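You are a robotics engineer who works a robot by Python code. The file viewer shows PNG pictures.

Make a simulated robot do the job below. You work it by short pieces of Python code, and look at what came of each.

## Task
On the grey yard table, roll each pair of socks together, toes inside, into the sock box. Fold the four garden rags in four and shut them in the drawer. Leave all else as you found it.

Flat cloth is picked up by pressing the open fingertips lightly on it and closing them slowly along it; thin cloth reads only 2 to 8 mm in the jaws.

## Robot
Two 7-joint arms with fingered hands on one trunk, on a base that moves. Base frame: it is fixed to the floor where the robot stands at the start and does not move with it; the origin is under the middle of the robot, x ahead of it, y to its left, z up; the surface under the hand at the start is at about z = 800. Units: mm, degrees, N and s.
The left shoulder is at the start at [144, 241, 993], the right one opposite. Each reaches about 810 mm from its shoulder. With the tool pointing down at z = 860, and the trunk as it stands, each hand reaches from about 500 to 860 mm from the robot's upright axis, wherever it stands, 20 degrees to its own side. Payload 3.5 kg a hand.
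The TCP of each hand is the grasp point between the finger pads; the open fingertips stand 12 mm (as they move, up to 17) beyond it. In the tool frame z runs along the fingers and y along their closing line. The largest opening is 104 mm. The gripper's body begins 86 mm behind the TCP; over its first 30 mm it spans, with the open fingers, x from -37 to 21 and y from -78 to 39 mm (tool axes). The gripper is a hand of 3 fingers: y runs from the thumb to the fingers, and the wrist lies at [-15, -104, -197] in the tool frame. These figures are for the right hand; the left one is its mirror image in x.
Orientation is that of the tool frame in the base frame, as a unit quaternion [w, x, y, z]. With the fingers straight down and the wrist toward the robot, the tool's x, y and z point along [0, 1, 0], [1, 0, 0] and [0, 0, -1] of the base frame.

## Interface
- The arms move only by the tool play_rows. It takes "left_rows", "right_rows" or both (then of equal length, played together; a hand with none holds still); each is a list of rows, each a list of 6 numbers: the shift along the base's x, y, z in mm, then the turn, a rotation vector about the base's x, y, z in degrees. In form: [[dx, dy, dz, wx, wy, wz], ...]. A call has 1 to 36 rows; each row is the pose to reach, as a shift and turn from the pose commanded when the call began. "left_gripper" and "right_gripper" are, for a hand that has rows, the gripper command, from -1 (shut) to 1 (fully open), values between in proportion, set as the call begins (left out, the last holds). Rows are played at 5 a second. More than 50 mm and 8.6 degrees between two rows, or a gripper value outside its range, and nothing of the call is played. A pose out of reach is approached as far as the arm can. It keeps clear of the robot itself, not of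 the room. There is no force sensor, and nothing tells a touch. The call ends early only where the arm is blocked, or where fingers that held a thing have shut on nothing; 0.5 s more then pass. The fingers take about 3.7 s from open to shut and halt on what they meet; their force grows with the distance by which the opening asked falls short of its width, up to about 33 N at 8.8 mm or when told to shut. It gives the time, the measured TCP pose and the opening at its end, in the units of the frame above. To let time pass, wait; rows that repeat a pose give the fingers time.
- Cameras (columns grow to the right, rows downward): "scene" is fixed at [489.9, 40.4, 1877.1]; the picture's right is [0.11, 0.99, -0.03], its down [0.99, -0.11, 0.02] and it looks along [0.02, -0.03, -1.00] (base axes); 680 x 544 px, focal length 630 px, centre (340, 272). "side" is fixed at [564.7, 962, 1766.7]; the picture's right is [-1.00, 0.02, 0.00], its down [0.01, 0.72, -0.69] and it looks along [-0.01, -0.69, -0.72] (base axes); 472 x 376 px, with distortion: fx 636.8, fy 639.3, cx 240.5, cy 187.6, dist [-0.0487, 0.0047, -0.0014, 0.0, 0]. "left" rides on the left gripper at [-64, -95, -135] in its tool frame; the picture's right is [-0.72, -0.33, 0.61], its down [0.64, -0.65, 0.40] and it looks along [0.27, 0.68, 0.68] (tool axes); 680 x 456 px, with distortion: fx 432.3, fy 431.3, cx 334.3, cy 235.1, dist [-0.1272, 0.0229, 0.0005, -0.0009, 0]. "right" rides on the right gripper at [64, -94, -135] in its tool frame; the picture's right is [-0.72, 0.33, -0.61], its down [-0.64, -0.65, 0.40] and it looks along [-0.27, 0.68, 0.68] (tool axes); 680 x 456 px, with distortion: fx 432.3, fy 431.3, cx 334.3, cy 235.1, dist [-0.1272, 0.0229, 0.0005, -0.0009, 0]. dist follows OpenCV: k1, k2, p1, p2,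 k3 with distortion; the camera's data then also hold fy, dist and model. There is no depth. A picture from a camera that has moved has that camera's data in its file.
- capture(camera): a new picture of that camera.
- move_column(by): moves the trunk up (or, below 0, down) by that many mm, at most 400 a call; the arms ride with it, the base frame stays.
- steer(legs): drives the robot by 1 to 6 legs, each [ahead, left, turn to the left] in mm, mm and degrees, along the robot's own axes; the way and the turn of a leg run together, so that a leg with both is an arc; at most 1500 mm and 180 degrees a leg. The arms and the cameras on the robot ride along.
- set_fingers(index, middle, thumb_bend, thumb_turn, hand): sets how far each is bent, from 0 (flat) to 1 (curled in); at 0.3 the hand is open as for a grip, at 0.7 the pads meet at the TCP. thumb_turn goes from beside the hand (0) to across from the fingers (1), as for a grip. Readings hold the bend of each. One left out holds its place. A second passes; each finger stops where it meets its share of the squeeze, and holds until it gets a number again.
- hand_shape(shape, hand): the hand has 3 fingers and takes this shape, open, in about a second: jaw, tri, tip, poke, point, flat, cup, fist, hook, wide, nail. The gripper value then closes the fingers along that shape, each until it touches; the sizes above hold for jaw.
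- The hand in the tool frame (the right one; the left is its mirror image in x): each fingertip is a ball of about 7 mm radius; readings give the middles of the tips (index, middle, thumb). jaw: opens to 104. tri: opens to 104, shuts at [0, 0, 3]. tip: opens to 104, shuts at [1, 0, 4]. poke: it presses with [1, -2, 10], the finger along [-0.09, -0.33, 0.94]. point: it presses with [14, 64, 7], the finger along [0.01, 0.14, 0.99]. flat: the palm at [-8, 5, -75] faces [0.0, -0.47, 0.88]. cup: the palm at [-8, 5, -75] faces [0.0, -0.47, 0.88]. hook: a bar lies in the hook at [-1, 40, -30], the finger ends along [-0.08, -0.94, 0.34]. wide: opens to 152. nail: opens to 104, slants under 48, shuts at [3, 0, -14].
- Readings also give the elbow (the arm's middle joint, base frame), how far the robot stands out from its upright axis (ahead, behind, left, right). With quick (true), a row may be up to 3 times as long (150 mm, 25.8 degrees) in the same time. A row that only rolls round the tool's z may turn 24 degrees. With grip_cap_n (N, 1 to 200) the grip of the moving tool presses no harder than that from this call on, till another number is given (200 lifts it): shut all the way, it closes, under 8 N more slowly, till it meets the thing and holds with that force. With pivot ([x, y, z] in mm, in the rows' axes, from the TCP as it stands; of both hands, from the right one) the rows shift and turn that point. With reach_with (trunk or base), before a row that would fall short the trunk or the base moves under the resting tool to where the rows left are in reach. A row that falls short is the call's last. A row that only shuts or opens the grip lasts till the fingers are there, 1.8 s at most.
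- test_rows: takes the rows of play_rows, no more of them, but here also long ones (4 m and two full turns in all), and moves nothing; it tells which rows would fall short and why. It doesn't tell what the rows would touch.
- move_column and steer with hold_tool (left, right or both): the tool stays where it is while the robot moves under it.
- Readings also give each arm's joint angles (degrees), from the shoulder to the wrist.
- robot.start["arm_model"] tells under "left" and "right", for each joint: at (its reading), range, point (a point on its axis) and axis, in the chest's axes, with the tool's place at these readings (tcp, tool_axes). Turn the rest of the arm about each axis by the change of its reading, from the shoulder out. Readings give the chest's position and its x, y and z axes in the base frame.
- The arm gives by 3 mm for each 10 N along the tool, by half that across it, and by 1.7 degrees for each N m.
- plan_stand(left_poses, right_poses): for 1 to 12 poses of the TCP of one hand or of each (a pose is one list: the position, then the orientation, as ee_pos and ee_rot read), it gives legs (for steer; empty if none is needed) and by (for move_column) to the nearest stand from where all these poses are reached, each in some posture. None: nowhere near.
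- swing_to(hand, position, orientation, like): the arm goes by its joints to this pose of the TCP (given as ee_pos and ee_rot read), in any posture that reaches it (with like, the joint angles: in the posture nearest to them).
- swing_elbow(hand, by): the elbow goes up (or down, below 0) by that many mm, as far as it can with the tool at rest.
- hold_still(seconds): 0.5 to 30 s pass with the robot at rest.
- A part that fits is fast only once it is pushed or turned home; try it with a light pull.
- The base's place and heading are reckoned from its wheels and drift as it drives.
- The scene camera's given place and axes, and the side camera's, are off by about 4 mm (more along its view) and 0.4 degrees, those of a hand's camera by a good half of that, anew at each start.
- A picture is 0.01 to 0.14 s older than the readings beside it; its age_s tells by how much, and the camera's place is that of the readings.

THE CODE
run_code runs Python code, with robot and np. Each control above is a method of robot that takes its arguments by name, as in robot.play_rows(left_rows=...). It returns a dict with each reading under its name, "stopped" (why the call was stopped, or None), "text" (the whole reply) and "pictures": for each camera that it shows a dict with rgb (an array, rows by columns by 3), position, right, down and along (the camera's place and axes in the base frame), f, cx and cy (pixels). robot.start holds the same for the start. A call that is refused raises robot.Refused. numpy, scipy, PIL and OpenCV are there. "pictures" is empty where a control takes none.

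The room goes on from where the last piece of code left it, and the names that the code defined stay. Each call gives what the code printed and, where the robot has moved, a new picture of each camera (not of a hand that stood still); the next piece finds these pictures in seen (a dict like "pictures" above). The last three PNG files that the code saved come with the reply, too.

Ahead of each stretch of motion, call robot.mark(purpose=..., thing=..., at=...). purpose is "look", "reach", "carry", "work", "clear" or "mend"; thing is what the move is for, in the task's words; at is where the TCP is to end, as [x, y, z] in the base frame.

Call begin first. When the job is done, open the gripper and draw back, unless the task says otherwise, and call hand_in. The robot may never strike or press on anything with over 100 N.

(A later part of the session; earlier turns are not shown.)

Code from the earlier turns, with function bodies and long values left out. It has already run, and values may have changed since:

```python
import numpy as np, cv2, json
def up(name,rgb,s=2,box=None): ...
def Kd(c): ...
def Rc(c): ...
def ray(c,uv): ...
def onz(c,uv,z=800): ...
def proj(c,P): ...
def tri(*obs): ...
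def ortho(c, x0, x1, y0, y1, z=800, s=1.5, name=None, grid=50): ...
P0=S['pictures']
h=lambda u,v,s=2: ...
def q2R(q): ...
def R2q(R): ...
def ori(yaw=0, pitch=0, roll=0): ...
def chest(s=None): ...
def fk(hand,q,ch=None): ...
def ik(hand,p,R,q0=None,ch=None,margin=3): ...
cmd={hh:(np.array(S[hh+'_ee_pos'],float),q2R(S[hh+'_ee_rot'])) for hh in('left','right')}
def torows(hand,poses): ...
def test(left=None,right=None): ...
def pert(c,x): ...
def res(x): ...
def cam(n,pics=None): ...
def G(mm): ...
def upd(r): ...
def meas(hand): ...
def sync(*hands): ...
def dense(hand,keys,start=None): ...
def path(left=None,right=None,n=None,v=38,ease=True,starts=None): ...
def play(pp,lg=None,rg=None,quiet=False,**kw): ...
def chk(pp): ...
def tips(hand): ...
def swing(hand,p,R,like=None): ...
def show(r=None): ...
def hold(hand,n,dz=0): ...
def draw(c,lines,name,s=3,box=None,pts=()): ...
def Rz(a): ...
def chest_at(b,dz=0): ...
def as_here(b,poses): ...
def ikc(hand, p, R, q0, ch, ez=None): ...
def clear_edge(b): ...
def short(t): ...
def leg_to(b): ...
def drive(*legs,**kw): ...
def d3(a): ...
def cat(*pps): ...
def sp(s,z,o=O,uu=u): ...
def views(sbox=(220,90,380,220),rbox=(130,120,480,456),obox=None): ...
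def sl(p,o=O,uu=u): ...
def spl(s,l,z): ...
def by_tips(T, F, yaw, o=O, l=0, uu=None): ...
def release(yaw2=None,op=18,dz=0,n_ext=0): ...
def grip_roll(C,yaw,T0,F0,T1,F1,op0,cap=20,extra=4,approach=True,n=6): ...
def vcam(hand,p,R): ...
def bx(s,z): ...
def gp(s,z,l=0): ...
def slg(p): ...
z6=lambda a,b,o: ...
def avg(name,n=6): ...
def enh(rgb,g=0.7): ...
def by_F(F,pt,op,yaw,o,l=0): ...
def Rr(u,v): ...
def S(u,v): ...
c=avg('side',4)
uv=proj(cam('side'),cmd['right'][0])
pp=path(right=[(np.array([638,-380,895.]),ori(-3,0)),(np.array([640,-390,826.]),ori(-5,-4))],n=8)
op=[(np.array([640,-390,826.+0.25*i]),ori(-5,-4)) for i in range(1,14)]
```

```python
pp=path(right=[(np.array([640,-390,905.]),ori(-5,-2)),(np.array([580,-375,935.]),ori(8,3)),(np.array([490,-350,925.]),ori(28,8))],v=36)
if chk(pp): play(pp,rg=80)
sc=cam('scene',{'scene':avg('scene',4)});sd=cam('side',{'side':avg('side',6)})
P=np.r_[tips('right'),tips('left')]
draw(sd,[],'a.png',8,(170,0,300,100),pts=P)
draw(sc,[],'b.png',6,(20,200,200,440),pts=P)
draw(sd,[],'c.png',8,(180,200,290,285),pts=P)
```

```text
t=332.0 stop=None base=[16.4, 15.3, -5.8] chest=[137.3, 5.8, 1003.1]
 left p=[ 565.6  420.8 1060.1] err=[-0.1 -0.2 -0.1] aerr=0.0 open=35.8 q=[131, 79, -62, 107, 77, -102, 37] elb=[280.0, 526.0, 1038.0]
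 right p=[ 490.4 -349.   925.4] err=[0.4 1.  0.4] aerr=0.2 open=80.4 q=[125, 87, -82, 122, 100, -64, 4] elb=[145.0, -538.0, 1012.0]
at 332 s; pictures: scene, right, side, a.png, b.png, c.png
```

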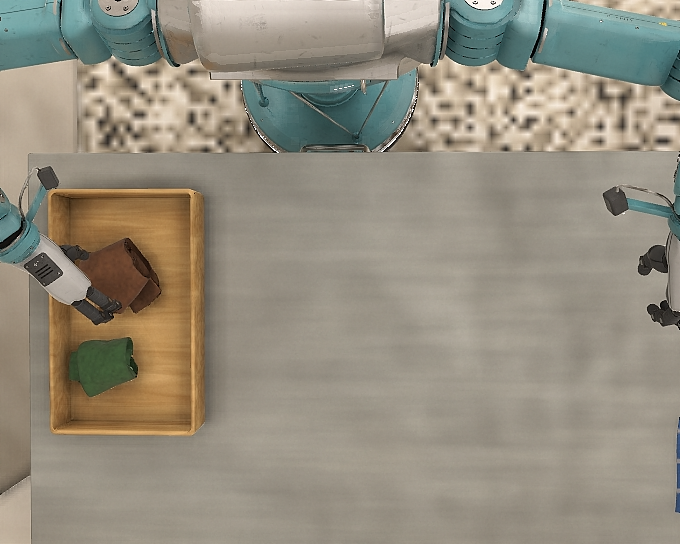

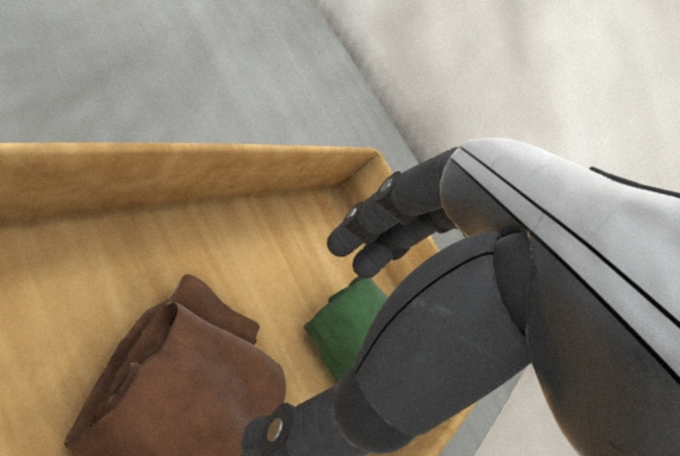

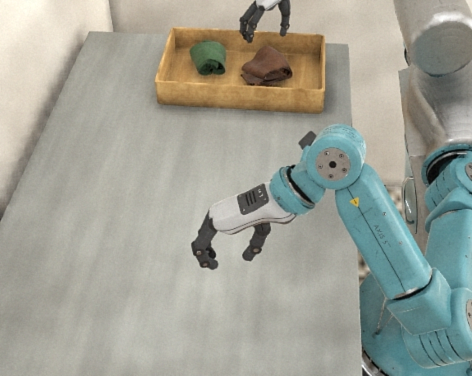

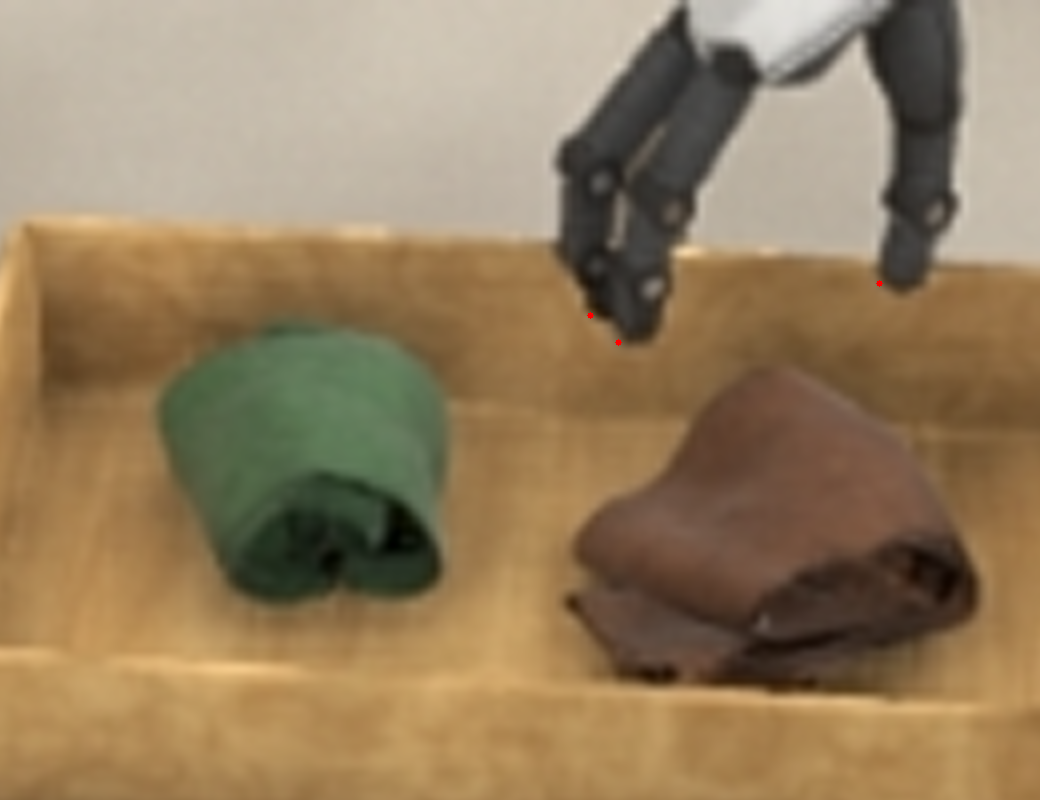

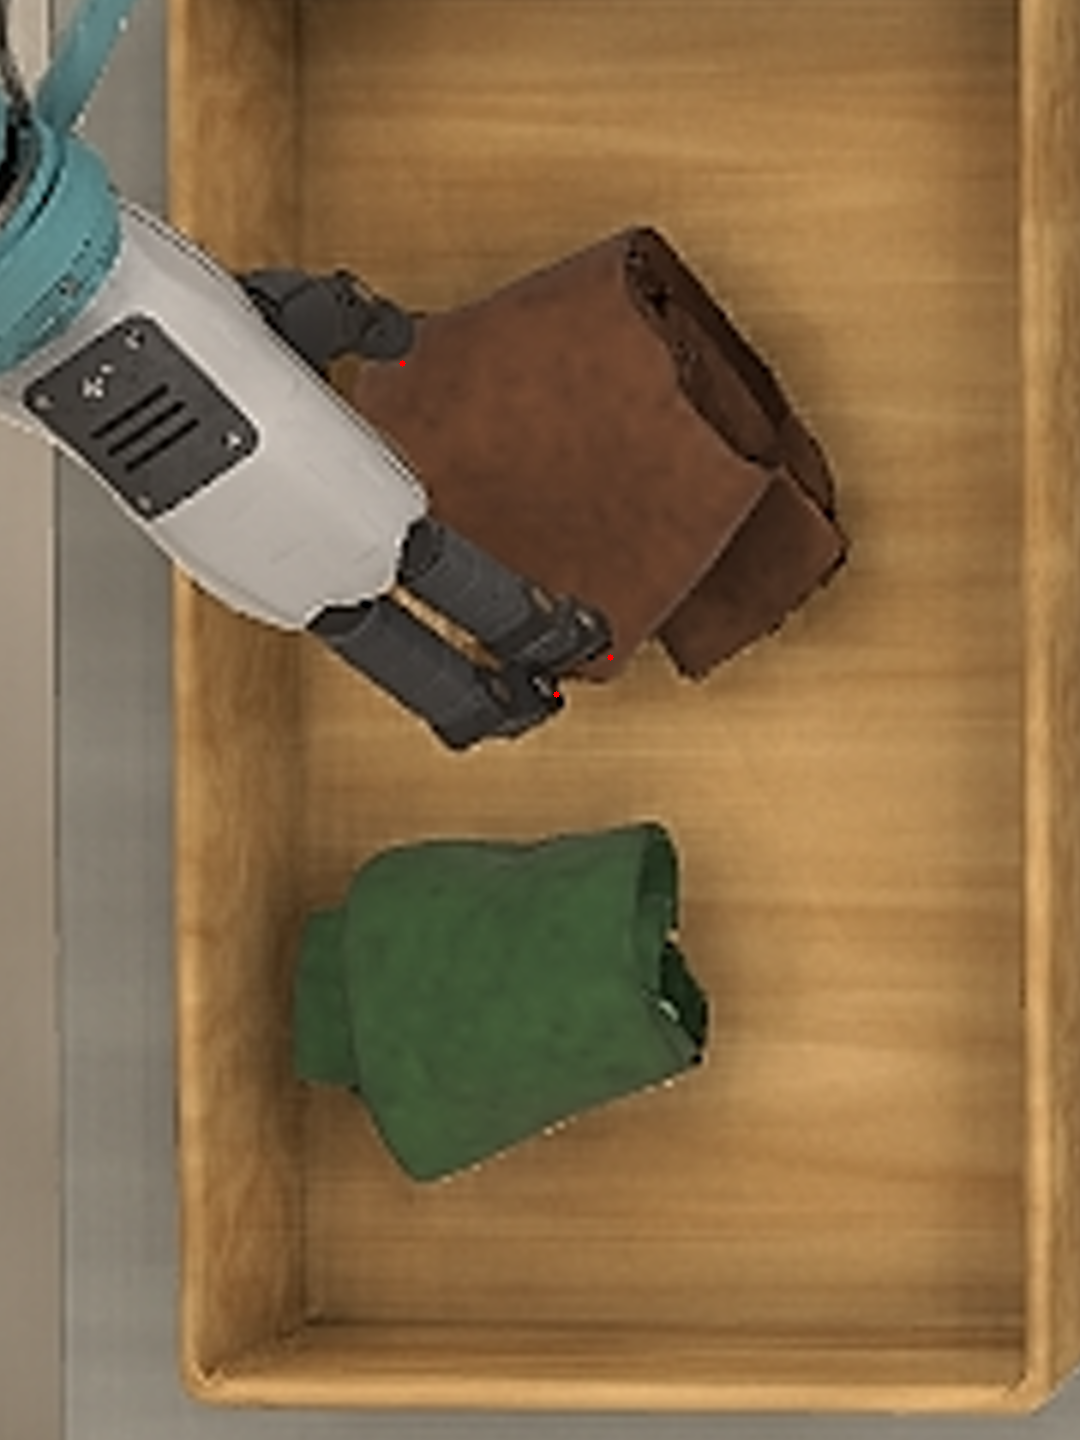

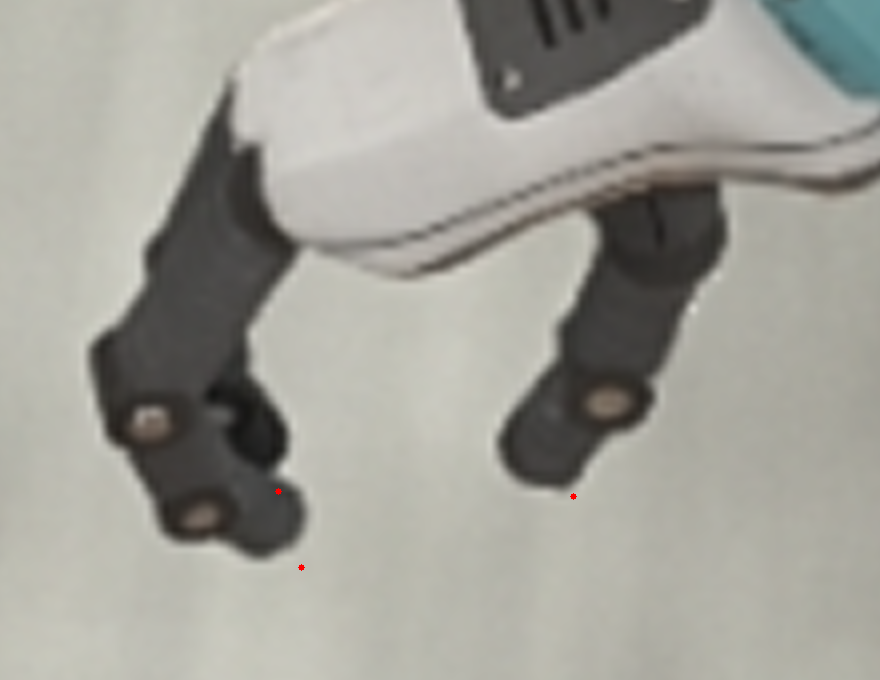

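```python
from scipy.optimize import least_squares
TR,TL=tips('right'),tips('left')
def px(u,v,box,s): return np.array([(u+.5)/s-.5+box[0],(v+.5)/s-.5+box[1]])
obs=[(sd,TR[2],px(903,268,(170,0),8)),(sd,TR[0],px(638,324,(170,0),8)),(sd,TR[1],px(610,297,(170,0),8)),
 (sc,TR[2],px(388,334,(20,200),6)),
 (sd,TL[2],px(545,445,(180,200),8)),(sd,TL[1],px(262,515,(180,200),8)),(sd,TL[0],px(245,435,(180,200),8)),
 (sc,TL[2],px(177,197,(600,220),4)),(sc,TL[0],px(212,357,(600,220),4)),(sc,TL[1],px(262,343,(600,220),4))]
def r2t(p,D): return Rz(D[2])@np.array(p,float)+[D[0],D[1],0]
def t2r(p,D): return Rz(-D[2])@(np.array(p,float)-[D[0],D[1],0])
f=lambda D:np.concatenate([np.ravel(proj(c,r2t(p,D)))-uv for c,p,uv in obs])
o=least_squares(f,[0,0,0]);print(o.x,f(o.x).round(1));DR=o.x
def camr(n,pics=None):
    c=dict(cam(n,pics))
    if n in('scene','side'):
        c['position']=t2r(c['position'],DR)
        for k in('right','down','along'): c[k]=Rz(-DR[2])@np.array(c[k])
    return c
sc=camr('scene',{'scene':avg('scene',4)});sd=camr('side',{'side':avg('side',6)})
ortho(sc,320,760,-500,-180,835,2.4,'c.png');
cr=avg('right',4);up('a.png',enh(cr['rgb']),4,(40,250,320,456))
```

```text
[-1.37714785  0.88165792 -0.95705771] [-0.   0.4  0.3  0.4  0.4  0.4 -2.4  0.3 -0.5  1.7  0.7  1.2  0.3  1.8
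 -0.   0.6 -1.   0.5 -0.7 -0.3]
at 332 s; pictures: c.png, a.png
```

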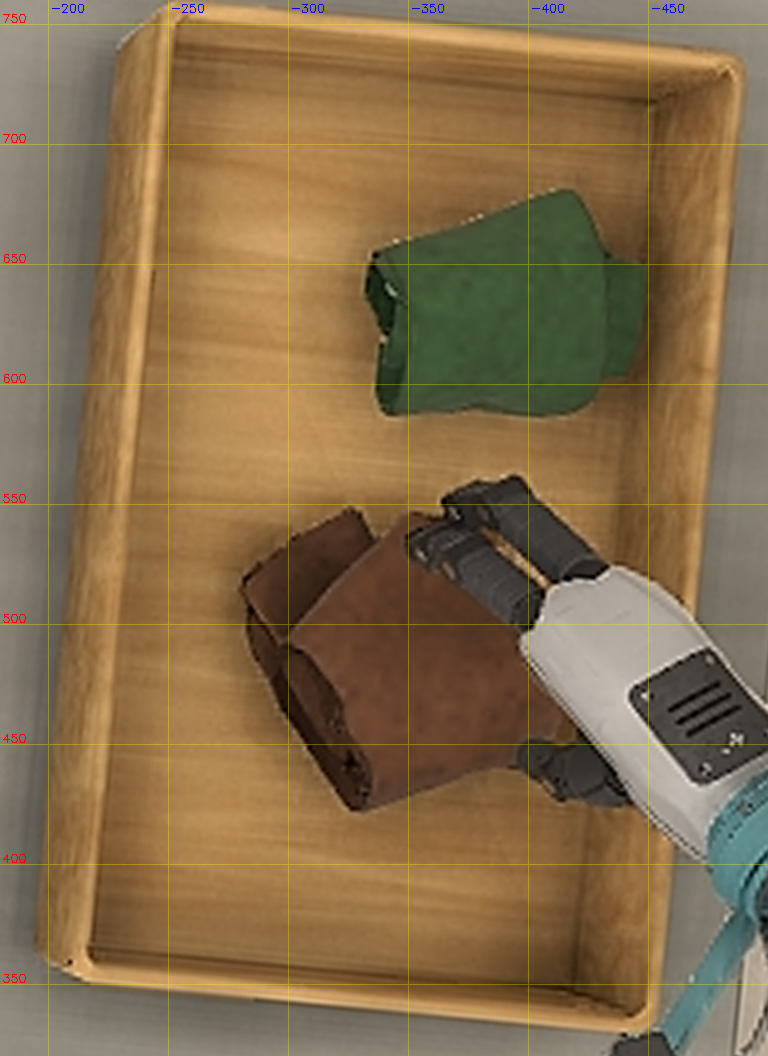

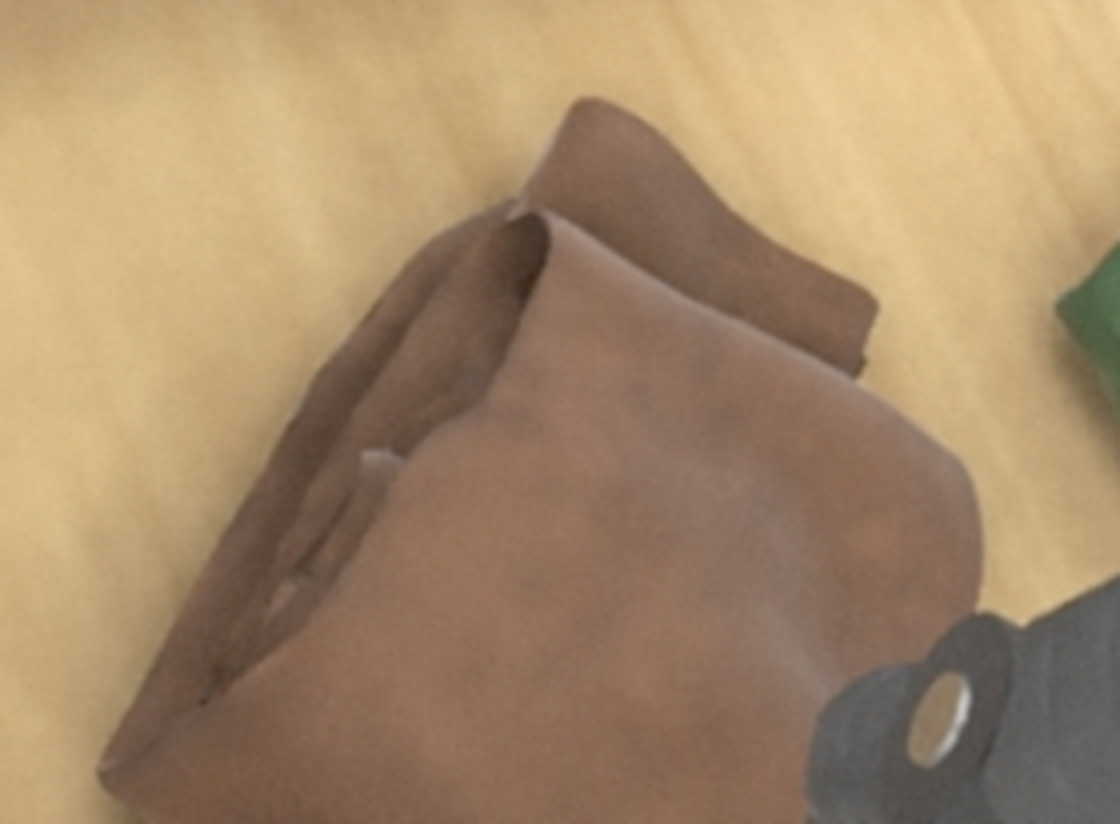

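```python
def A4(u,v): return px(u,v,(40,250),4)
print(tri((cr,A4(545,215)),(sd,px(762,622,(170,0),8))))
print(tri((cr,A4(100,772)),(sd,px(978,592,(170,0),8))))
print(tri((cr,A4(875,300)),(sd,px(568,602,(170,0),8))))
print(tri((cr,A4(965,470)),(sd,px(580,545,(170,0),8))))
Cb=np.array([517,-327,0.]);u=d3(30)
def bp(s,z,l=0): return Cb+u*s+d3(120)*l+[0,0,z]
g=by_tips((-53,830),(-35,836),30,o=Cb)
keys=[(bp(-42,858),ori(30,4)),(bp(-36,872),ori(28,-22)),(bp(-26,870),ori(25,-47)),(bp(-16,860),ori(22,-56)),(bp(-6,849),ori(21,-59))]
pa=path(right=[by_tips((-87,856),(-16,866),30,o=Cb),by_tips((-85,828),(-14,838),30,o=Cb),g],n=9)
pb=path(right=keys,n=16,starts={'right':g})
print(chk(cat(pa,pb)))
```

```text
(array([ 491.5, -302.3,  836.4]), [0.5, 0.5])
(array([ 419.5, -339. ,  819.7]), [2.8, 2.8])
(array([ 549.9, -334.3,  819.6]), [0.7, 0.7])
(array([ 546.8, -365.6,  819.6]), [0.2, 0.2])
True
at 332 s; pictures: scene, side
```

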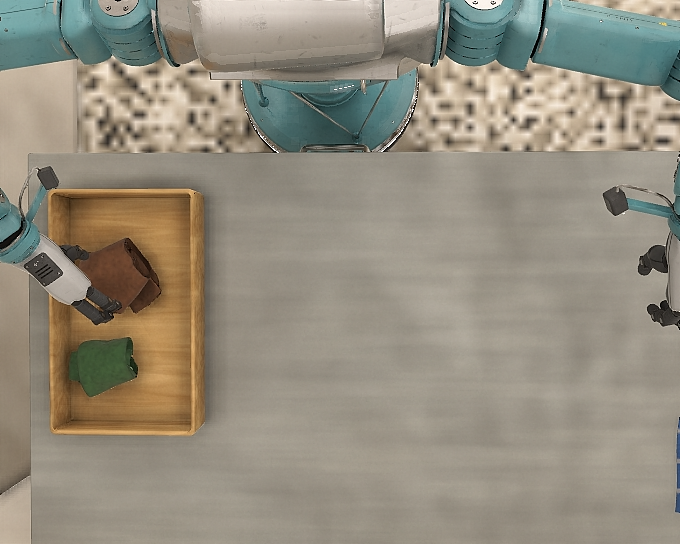

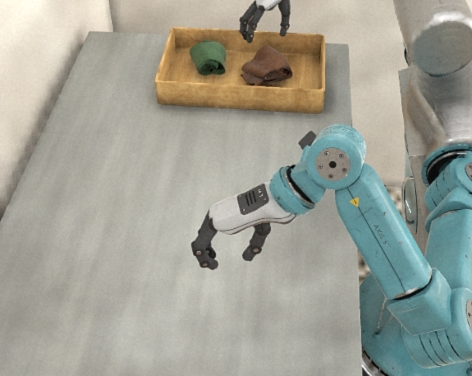

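```python
robot.mark(purpose='work',thing='brown pair of socks (roll)',at=[512,-334,849])
Cb=np.array([518,-332,0.])
grip_roll(Cb,30,(-85,827),(-15,835),(-53,829),(-35,834),56,cap=20,extra=3,n=7)
up('a.png',enh(robot.capture(camera='right')['pictures']['right']['rgb']),2.5,(100,140,480,456))
up('b.png',enh(avg('side',4)['rgb']),9,(210,20,320,100))
```

```text
[array([-13.9,   6.9, 835.8]), array([-15.7,  -9.8, 836.2]), array([-84. ,   1.9, 829. ])] 55.2
t=336.9 stop=None base=[16.4, 15.3, -5.8] chest=[137.0, 5.9, 1003.1]
 left p=[ 565.3  421.  1060.2] err=[-0.4  0.   0. ] aerr=0.0 open=35.8 q=[131, 79, -62, 107, 77, -102, 37] elb=[280.0, 526.0, 1038.0]
 right p=[ 478.9 -354.4  836.8] err=[-0.2  0.1  1.9] aerr=0.2 open=2.8 q=[112, 98, -91, 128, 97, -39, -8] elb=[90.0, -535.0, 995.0]
[array([-41.1,   5.4, 833.3]), array([-39.2, -11.2, 832.4]), array([-63.4,  -1.1, 828.4])]
at 337 s; pictures: scene, right, side, a.png, b.png
```

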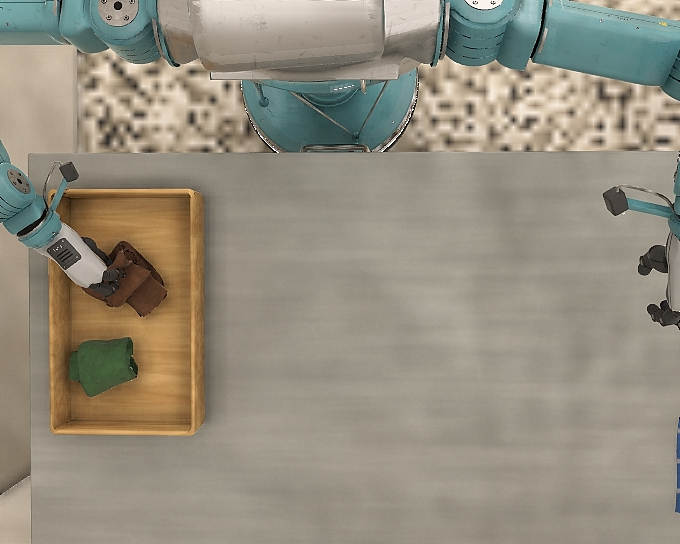

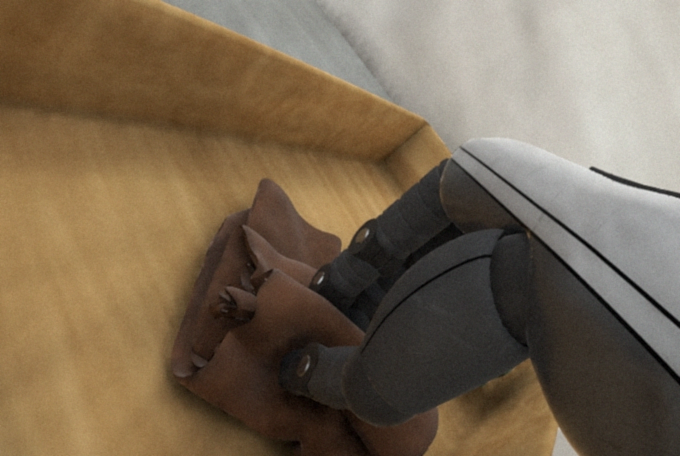

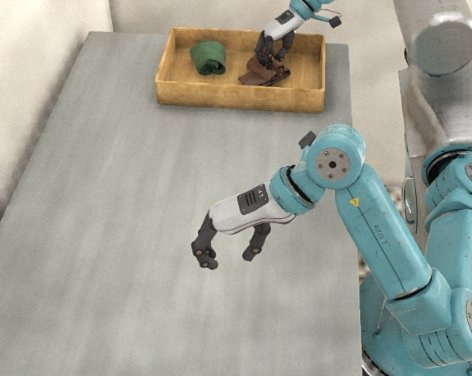

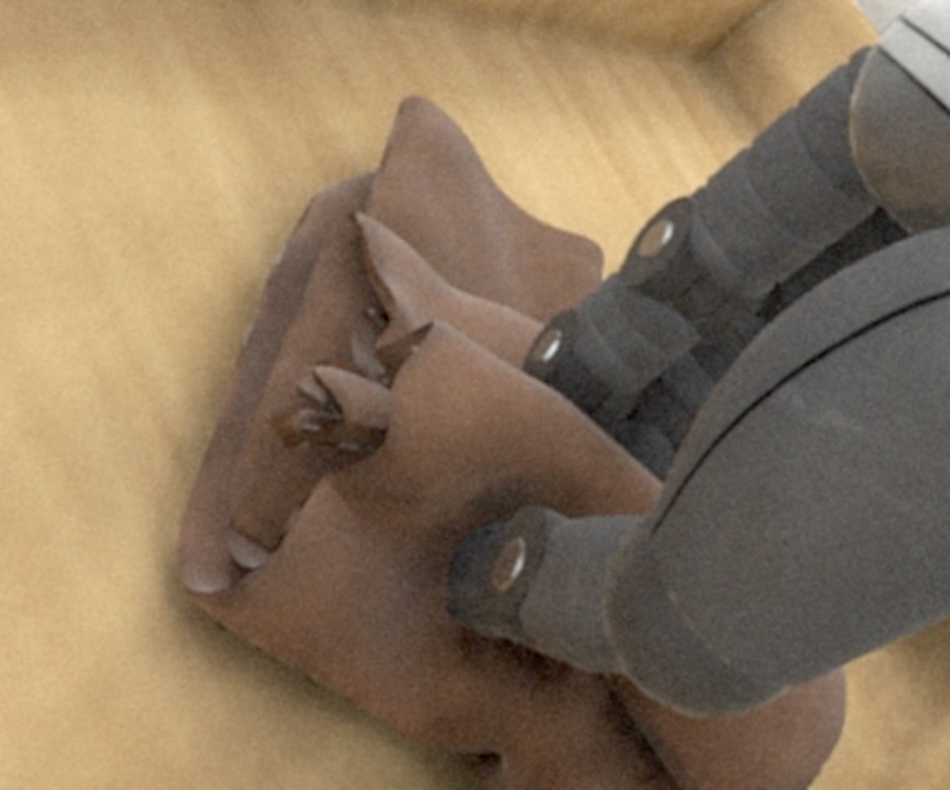

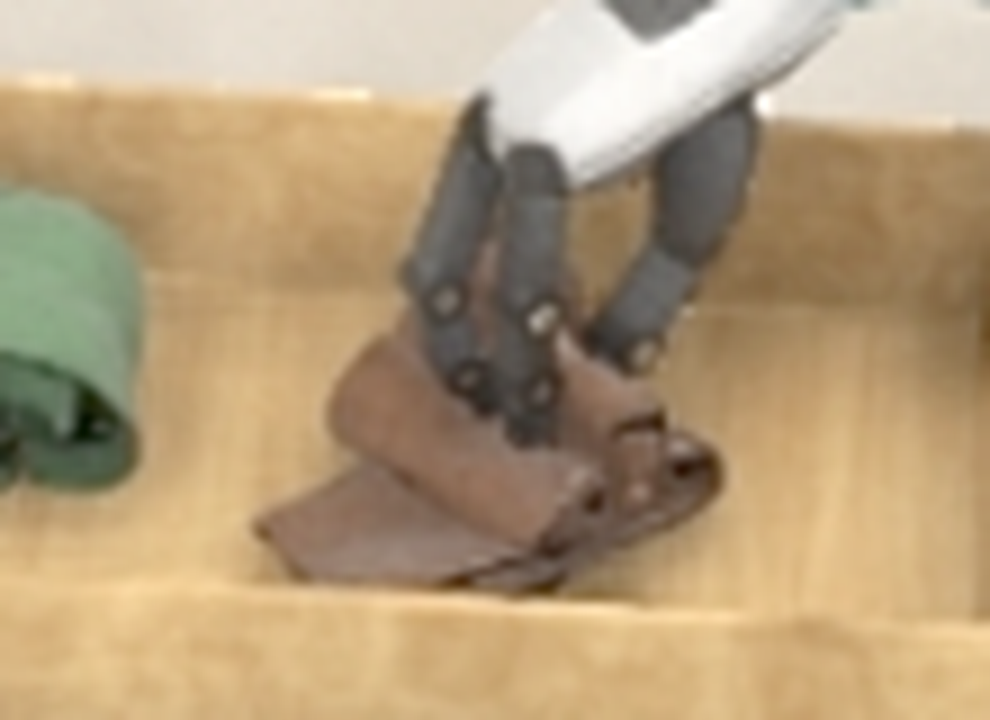

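```python
keys=[(bp(-43,858),ori(30,4)),(bp(-38,874),ori(29,-22)),(bp(-27,872),ori(27,-47)),(bp(-14,859),ori(25,-56)),(bp(2,850),ori(23,-59))]
pb=path(right=keys,n=16)
if chk(pb): play(pb)
up('a.png',enh(avg('right',3)['rgb']),2.5,(100,140,480,456))
up('b.png',enh(avg('side',4)['rgb']),9,(190,20,320,100))
ortho(camr('scene',{'scene':avg('scene',2)}),320,760,-500,-180,835,2.4,'c.png');
```

```text
t=340.8 stop=None base=[16.4, 15.2, -5.8] chest=[137.0, 5.7, 1003.5]
 left p=[ 565.6  420.6 1060.2] err=[-0.1 -0.4  0. ] aerr=0.0 open=35.8 q=[131, 79, -62, 107, 77, -102, 37] elb=[280.0, 526.0, 1039.0]
 right p=[ 519.3 -330.2  849.8] err=[-0.4  0.8 -0.2] aerr=0.3 open=0.0 q=[125, 34, -108, 72, 107, -107, 6] elb=[373.0, -408.0, 1057.0]
at 341 s; pictures: scene, right, side, a.png, b.png, c.png
```

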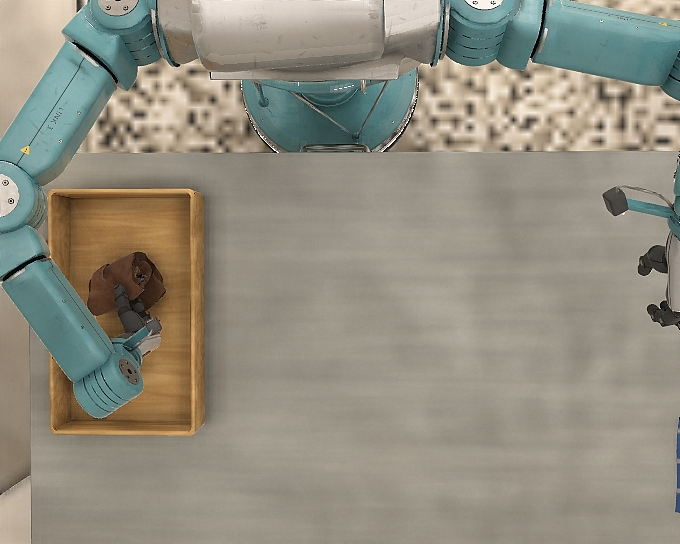

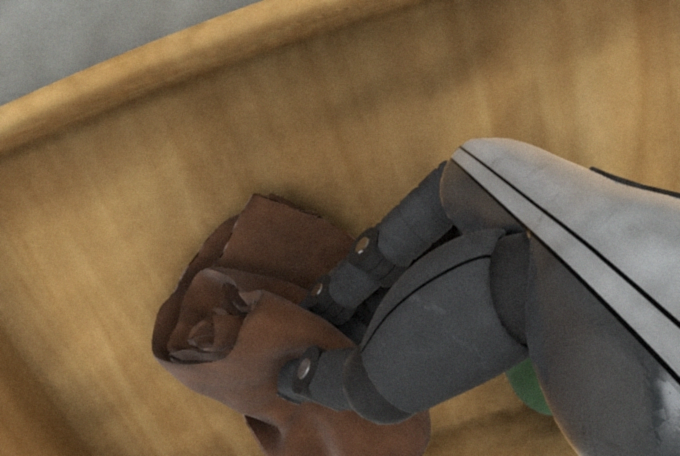

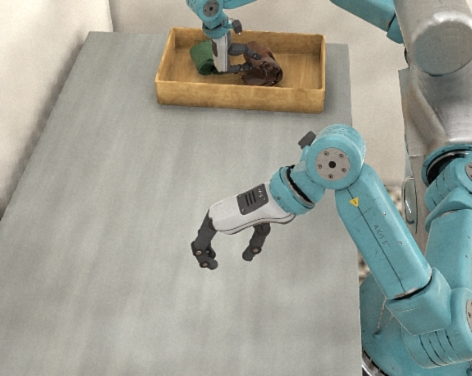

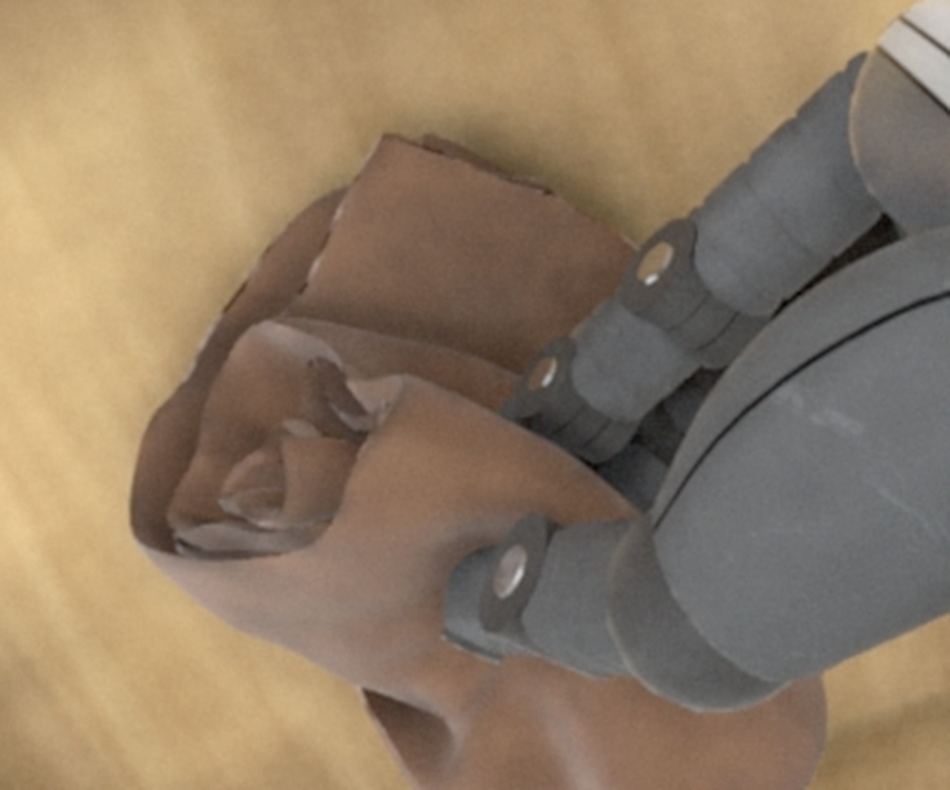

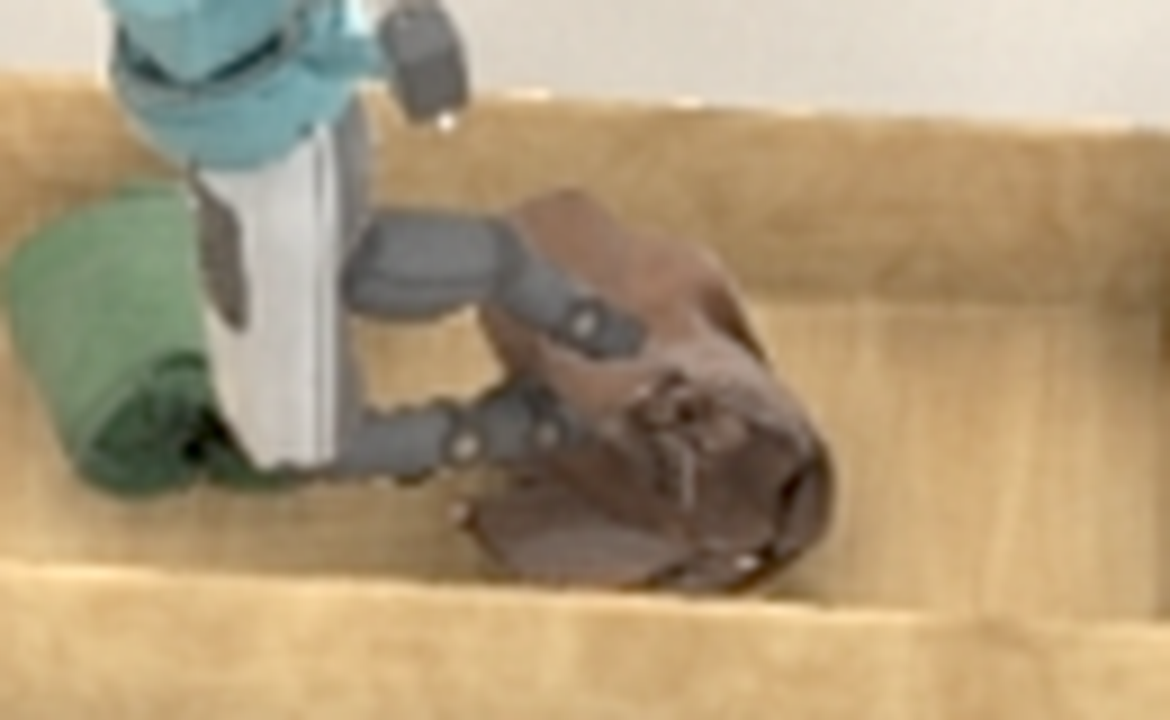

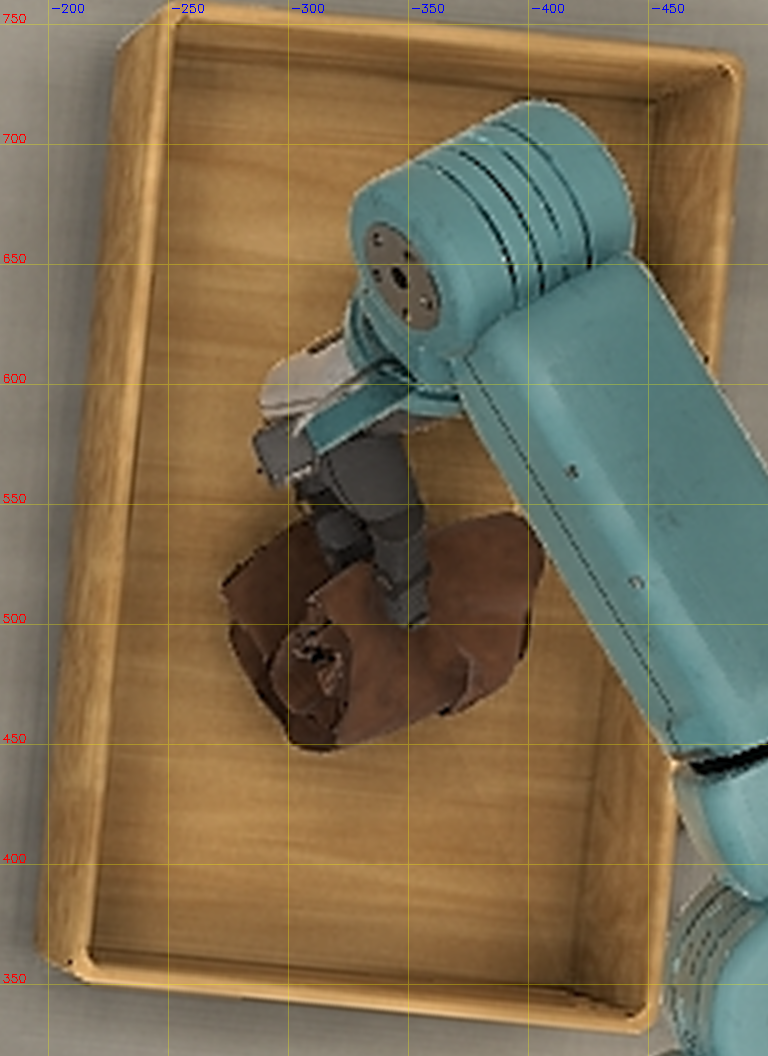

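```python
pb=path(right=[(np.array([537,-318,847.]),ori(23,-60))],n=4)
if chk(pb): r=play(pb,quiet=True)
up('d.png',enh(avg('side',3)['rgb']),9,(190,20,320,100))
robot.mark(purpose='clear',thing='brown sock roll',at=[520,-300,935])
p,R=cmd['right'];uu=d3(22)
seq=[(1,2,0),(3,3,2),(8,3,8),(15,3,15),(24,4,22),(30,10,28)]
Rr_=[(p+uu*a+[0,0,b],ori(22,-60+c_)) for a,b,c_ in seq]
pp=path(right=[(Rr_[-1][0]+[0,2,40],ori(22,-14)),(np.array([520,-290,940.]),ori(24,4))],n=8,starts={'right':Rr_[-1]})
pp=cat({'right':Rr_},pp)
if chk(pp): play(pp,rg=22)
up('a.png',enh(avg('right',3)['rgb']),2.5,(60,140,480,456))
up('b.png',enh(avg('side',4)['rgb']),9,(190,20,320,100))
ortho(camr('scene',{'scene':avg('scene',2)}),320,760,-500,-180,835,2.4,'c.png');
```

```text
t=345.3 stop=None base=[16.4, 15.3, -5.8] chest=[137.2, 5.8, 1003.1]
 left p=[ 565.5  420.8 1060.3] err=[-0.2 -0.2  0.1] aerr=0.0 open=35.8 q=[131, 79, -62, 107, 77, -102, 37] elb=[280.0, 526.0, 1038.0]
 right p=[ 520.  -289.4  940.6] err=[0.  0.6 0.6] aerr=0.1 open=22.4 q=[136, 72, -92, 121, 94, -67, 23] elb=[213.0, -523.0, 1049.0]
at 345 s; pictures: scene, right, side, a.png, b.png, c.png
```

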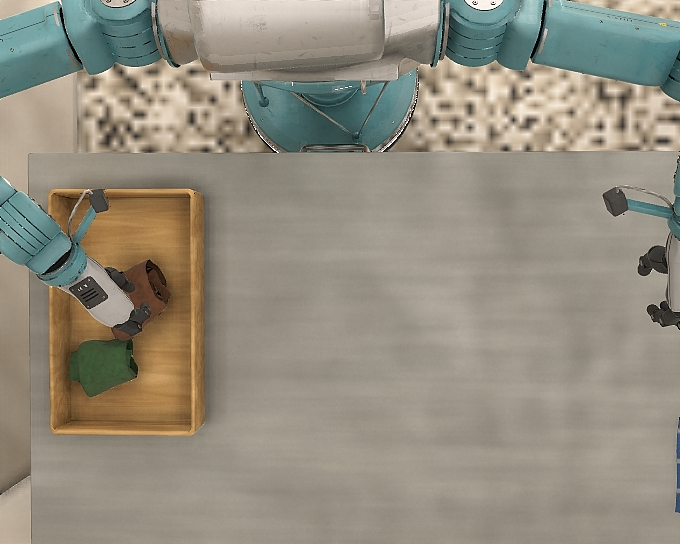

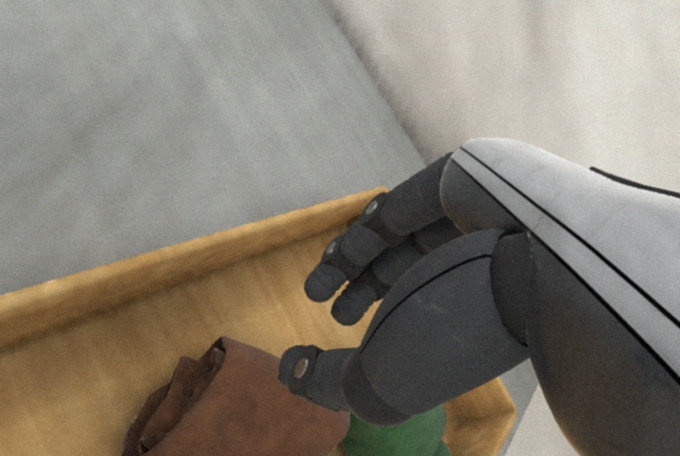

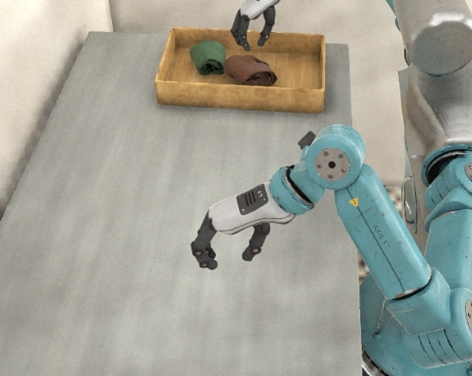

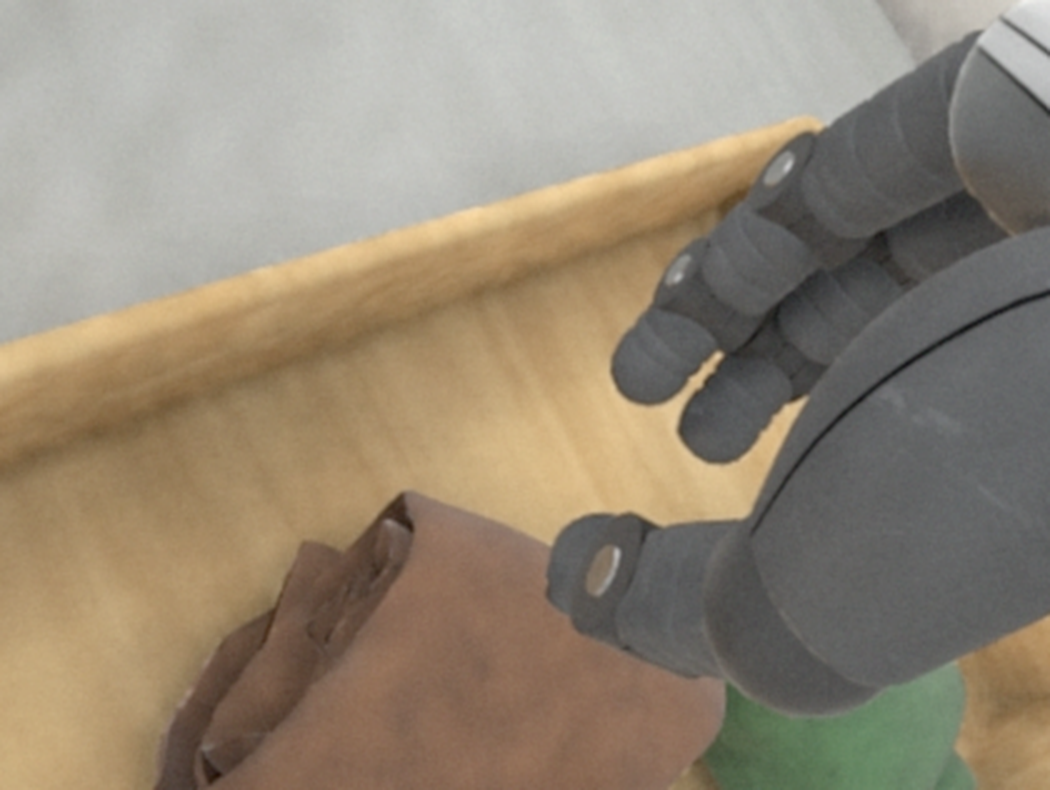

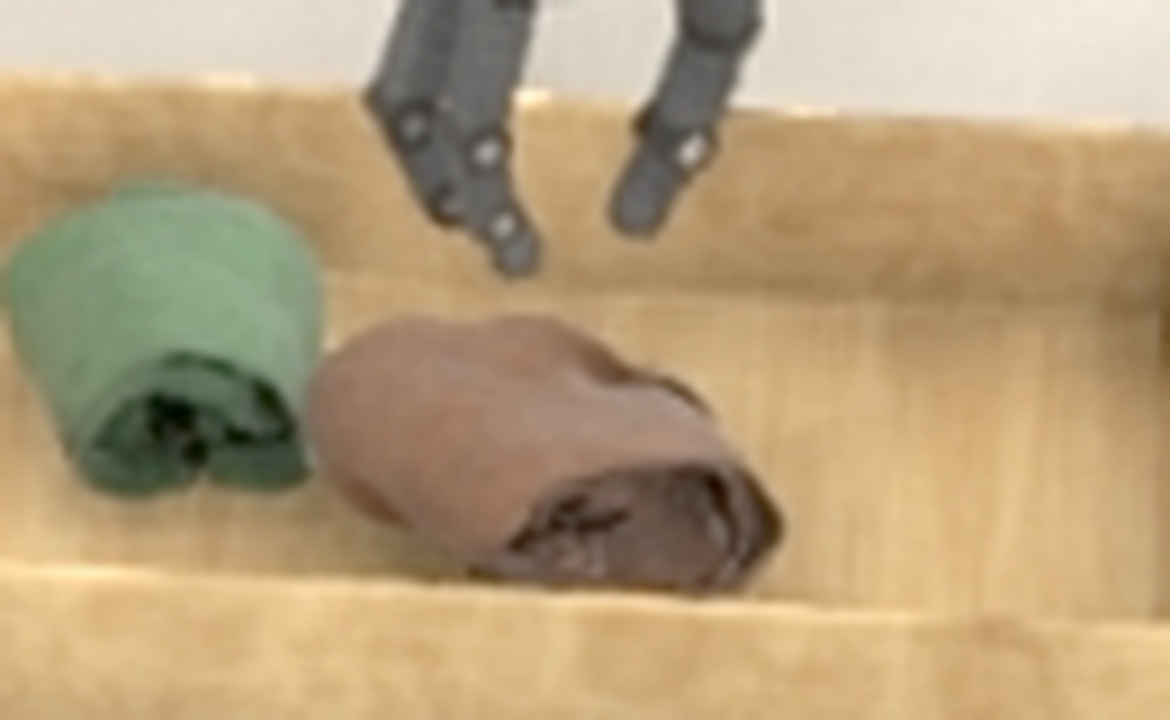

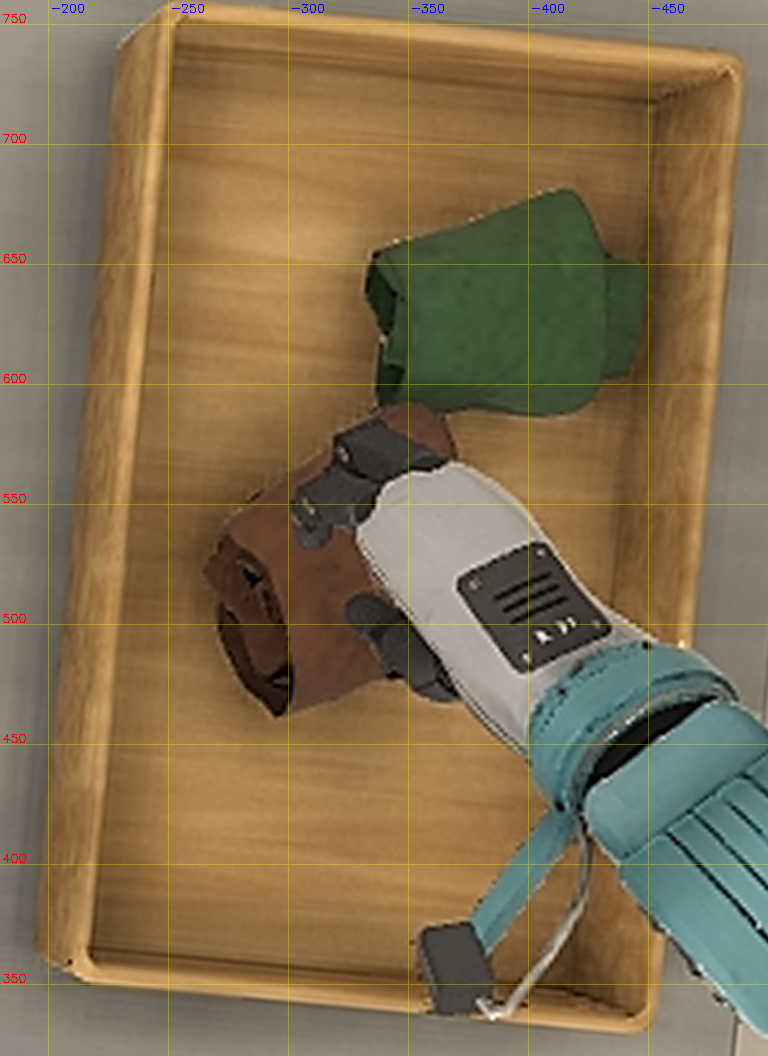

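```python
sc=cam('scene',{'scene':avg('scene',6)});sd=cam('side',{'side':avg('side',8)})
up('a.png',enh(sc['rgb']),10,(285,130,390,170))
up('b.png',enh(sd['rgb']),12,(335,175,385,250))
up('c.png',enh(P0['side']['rgb']),12,(335,175,385,250))
```

```text
at 345 s; pictures: a.png, b.png, c.png
```

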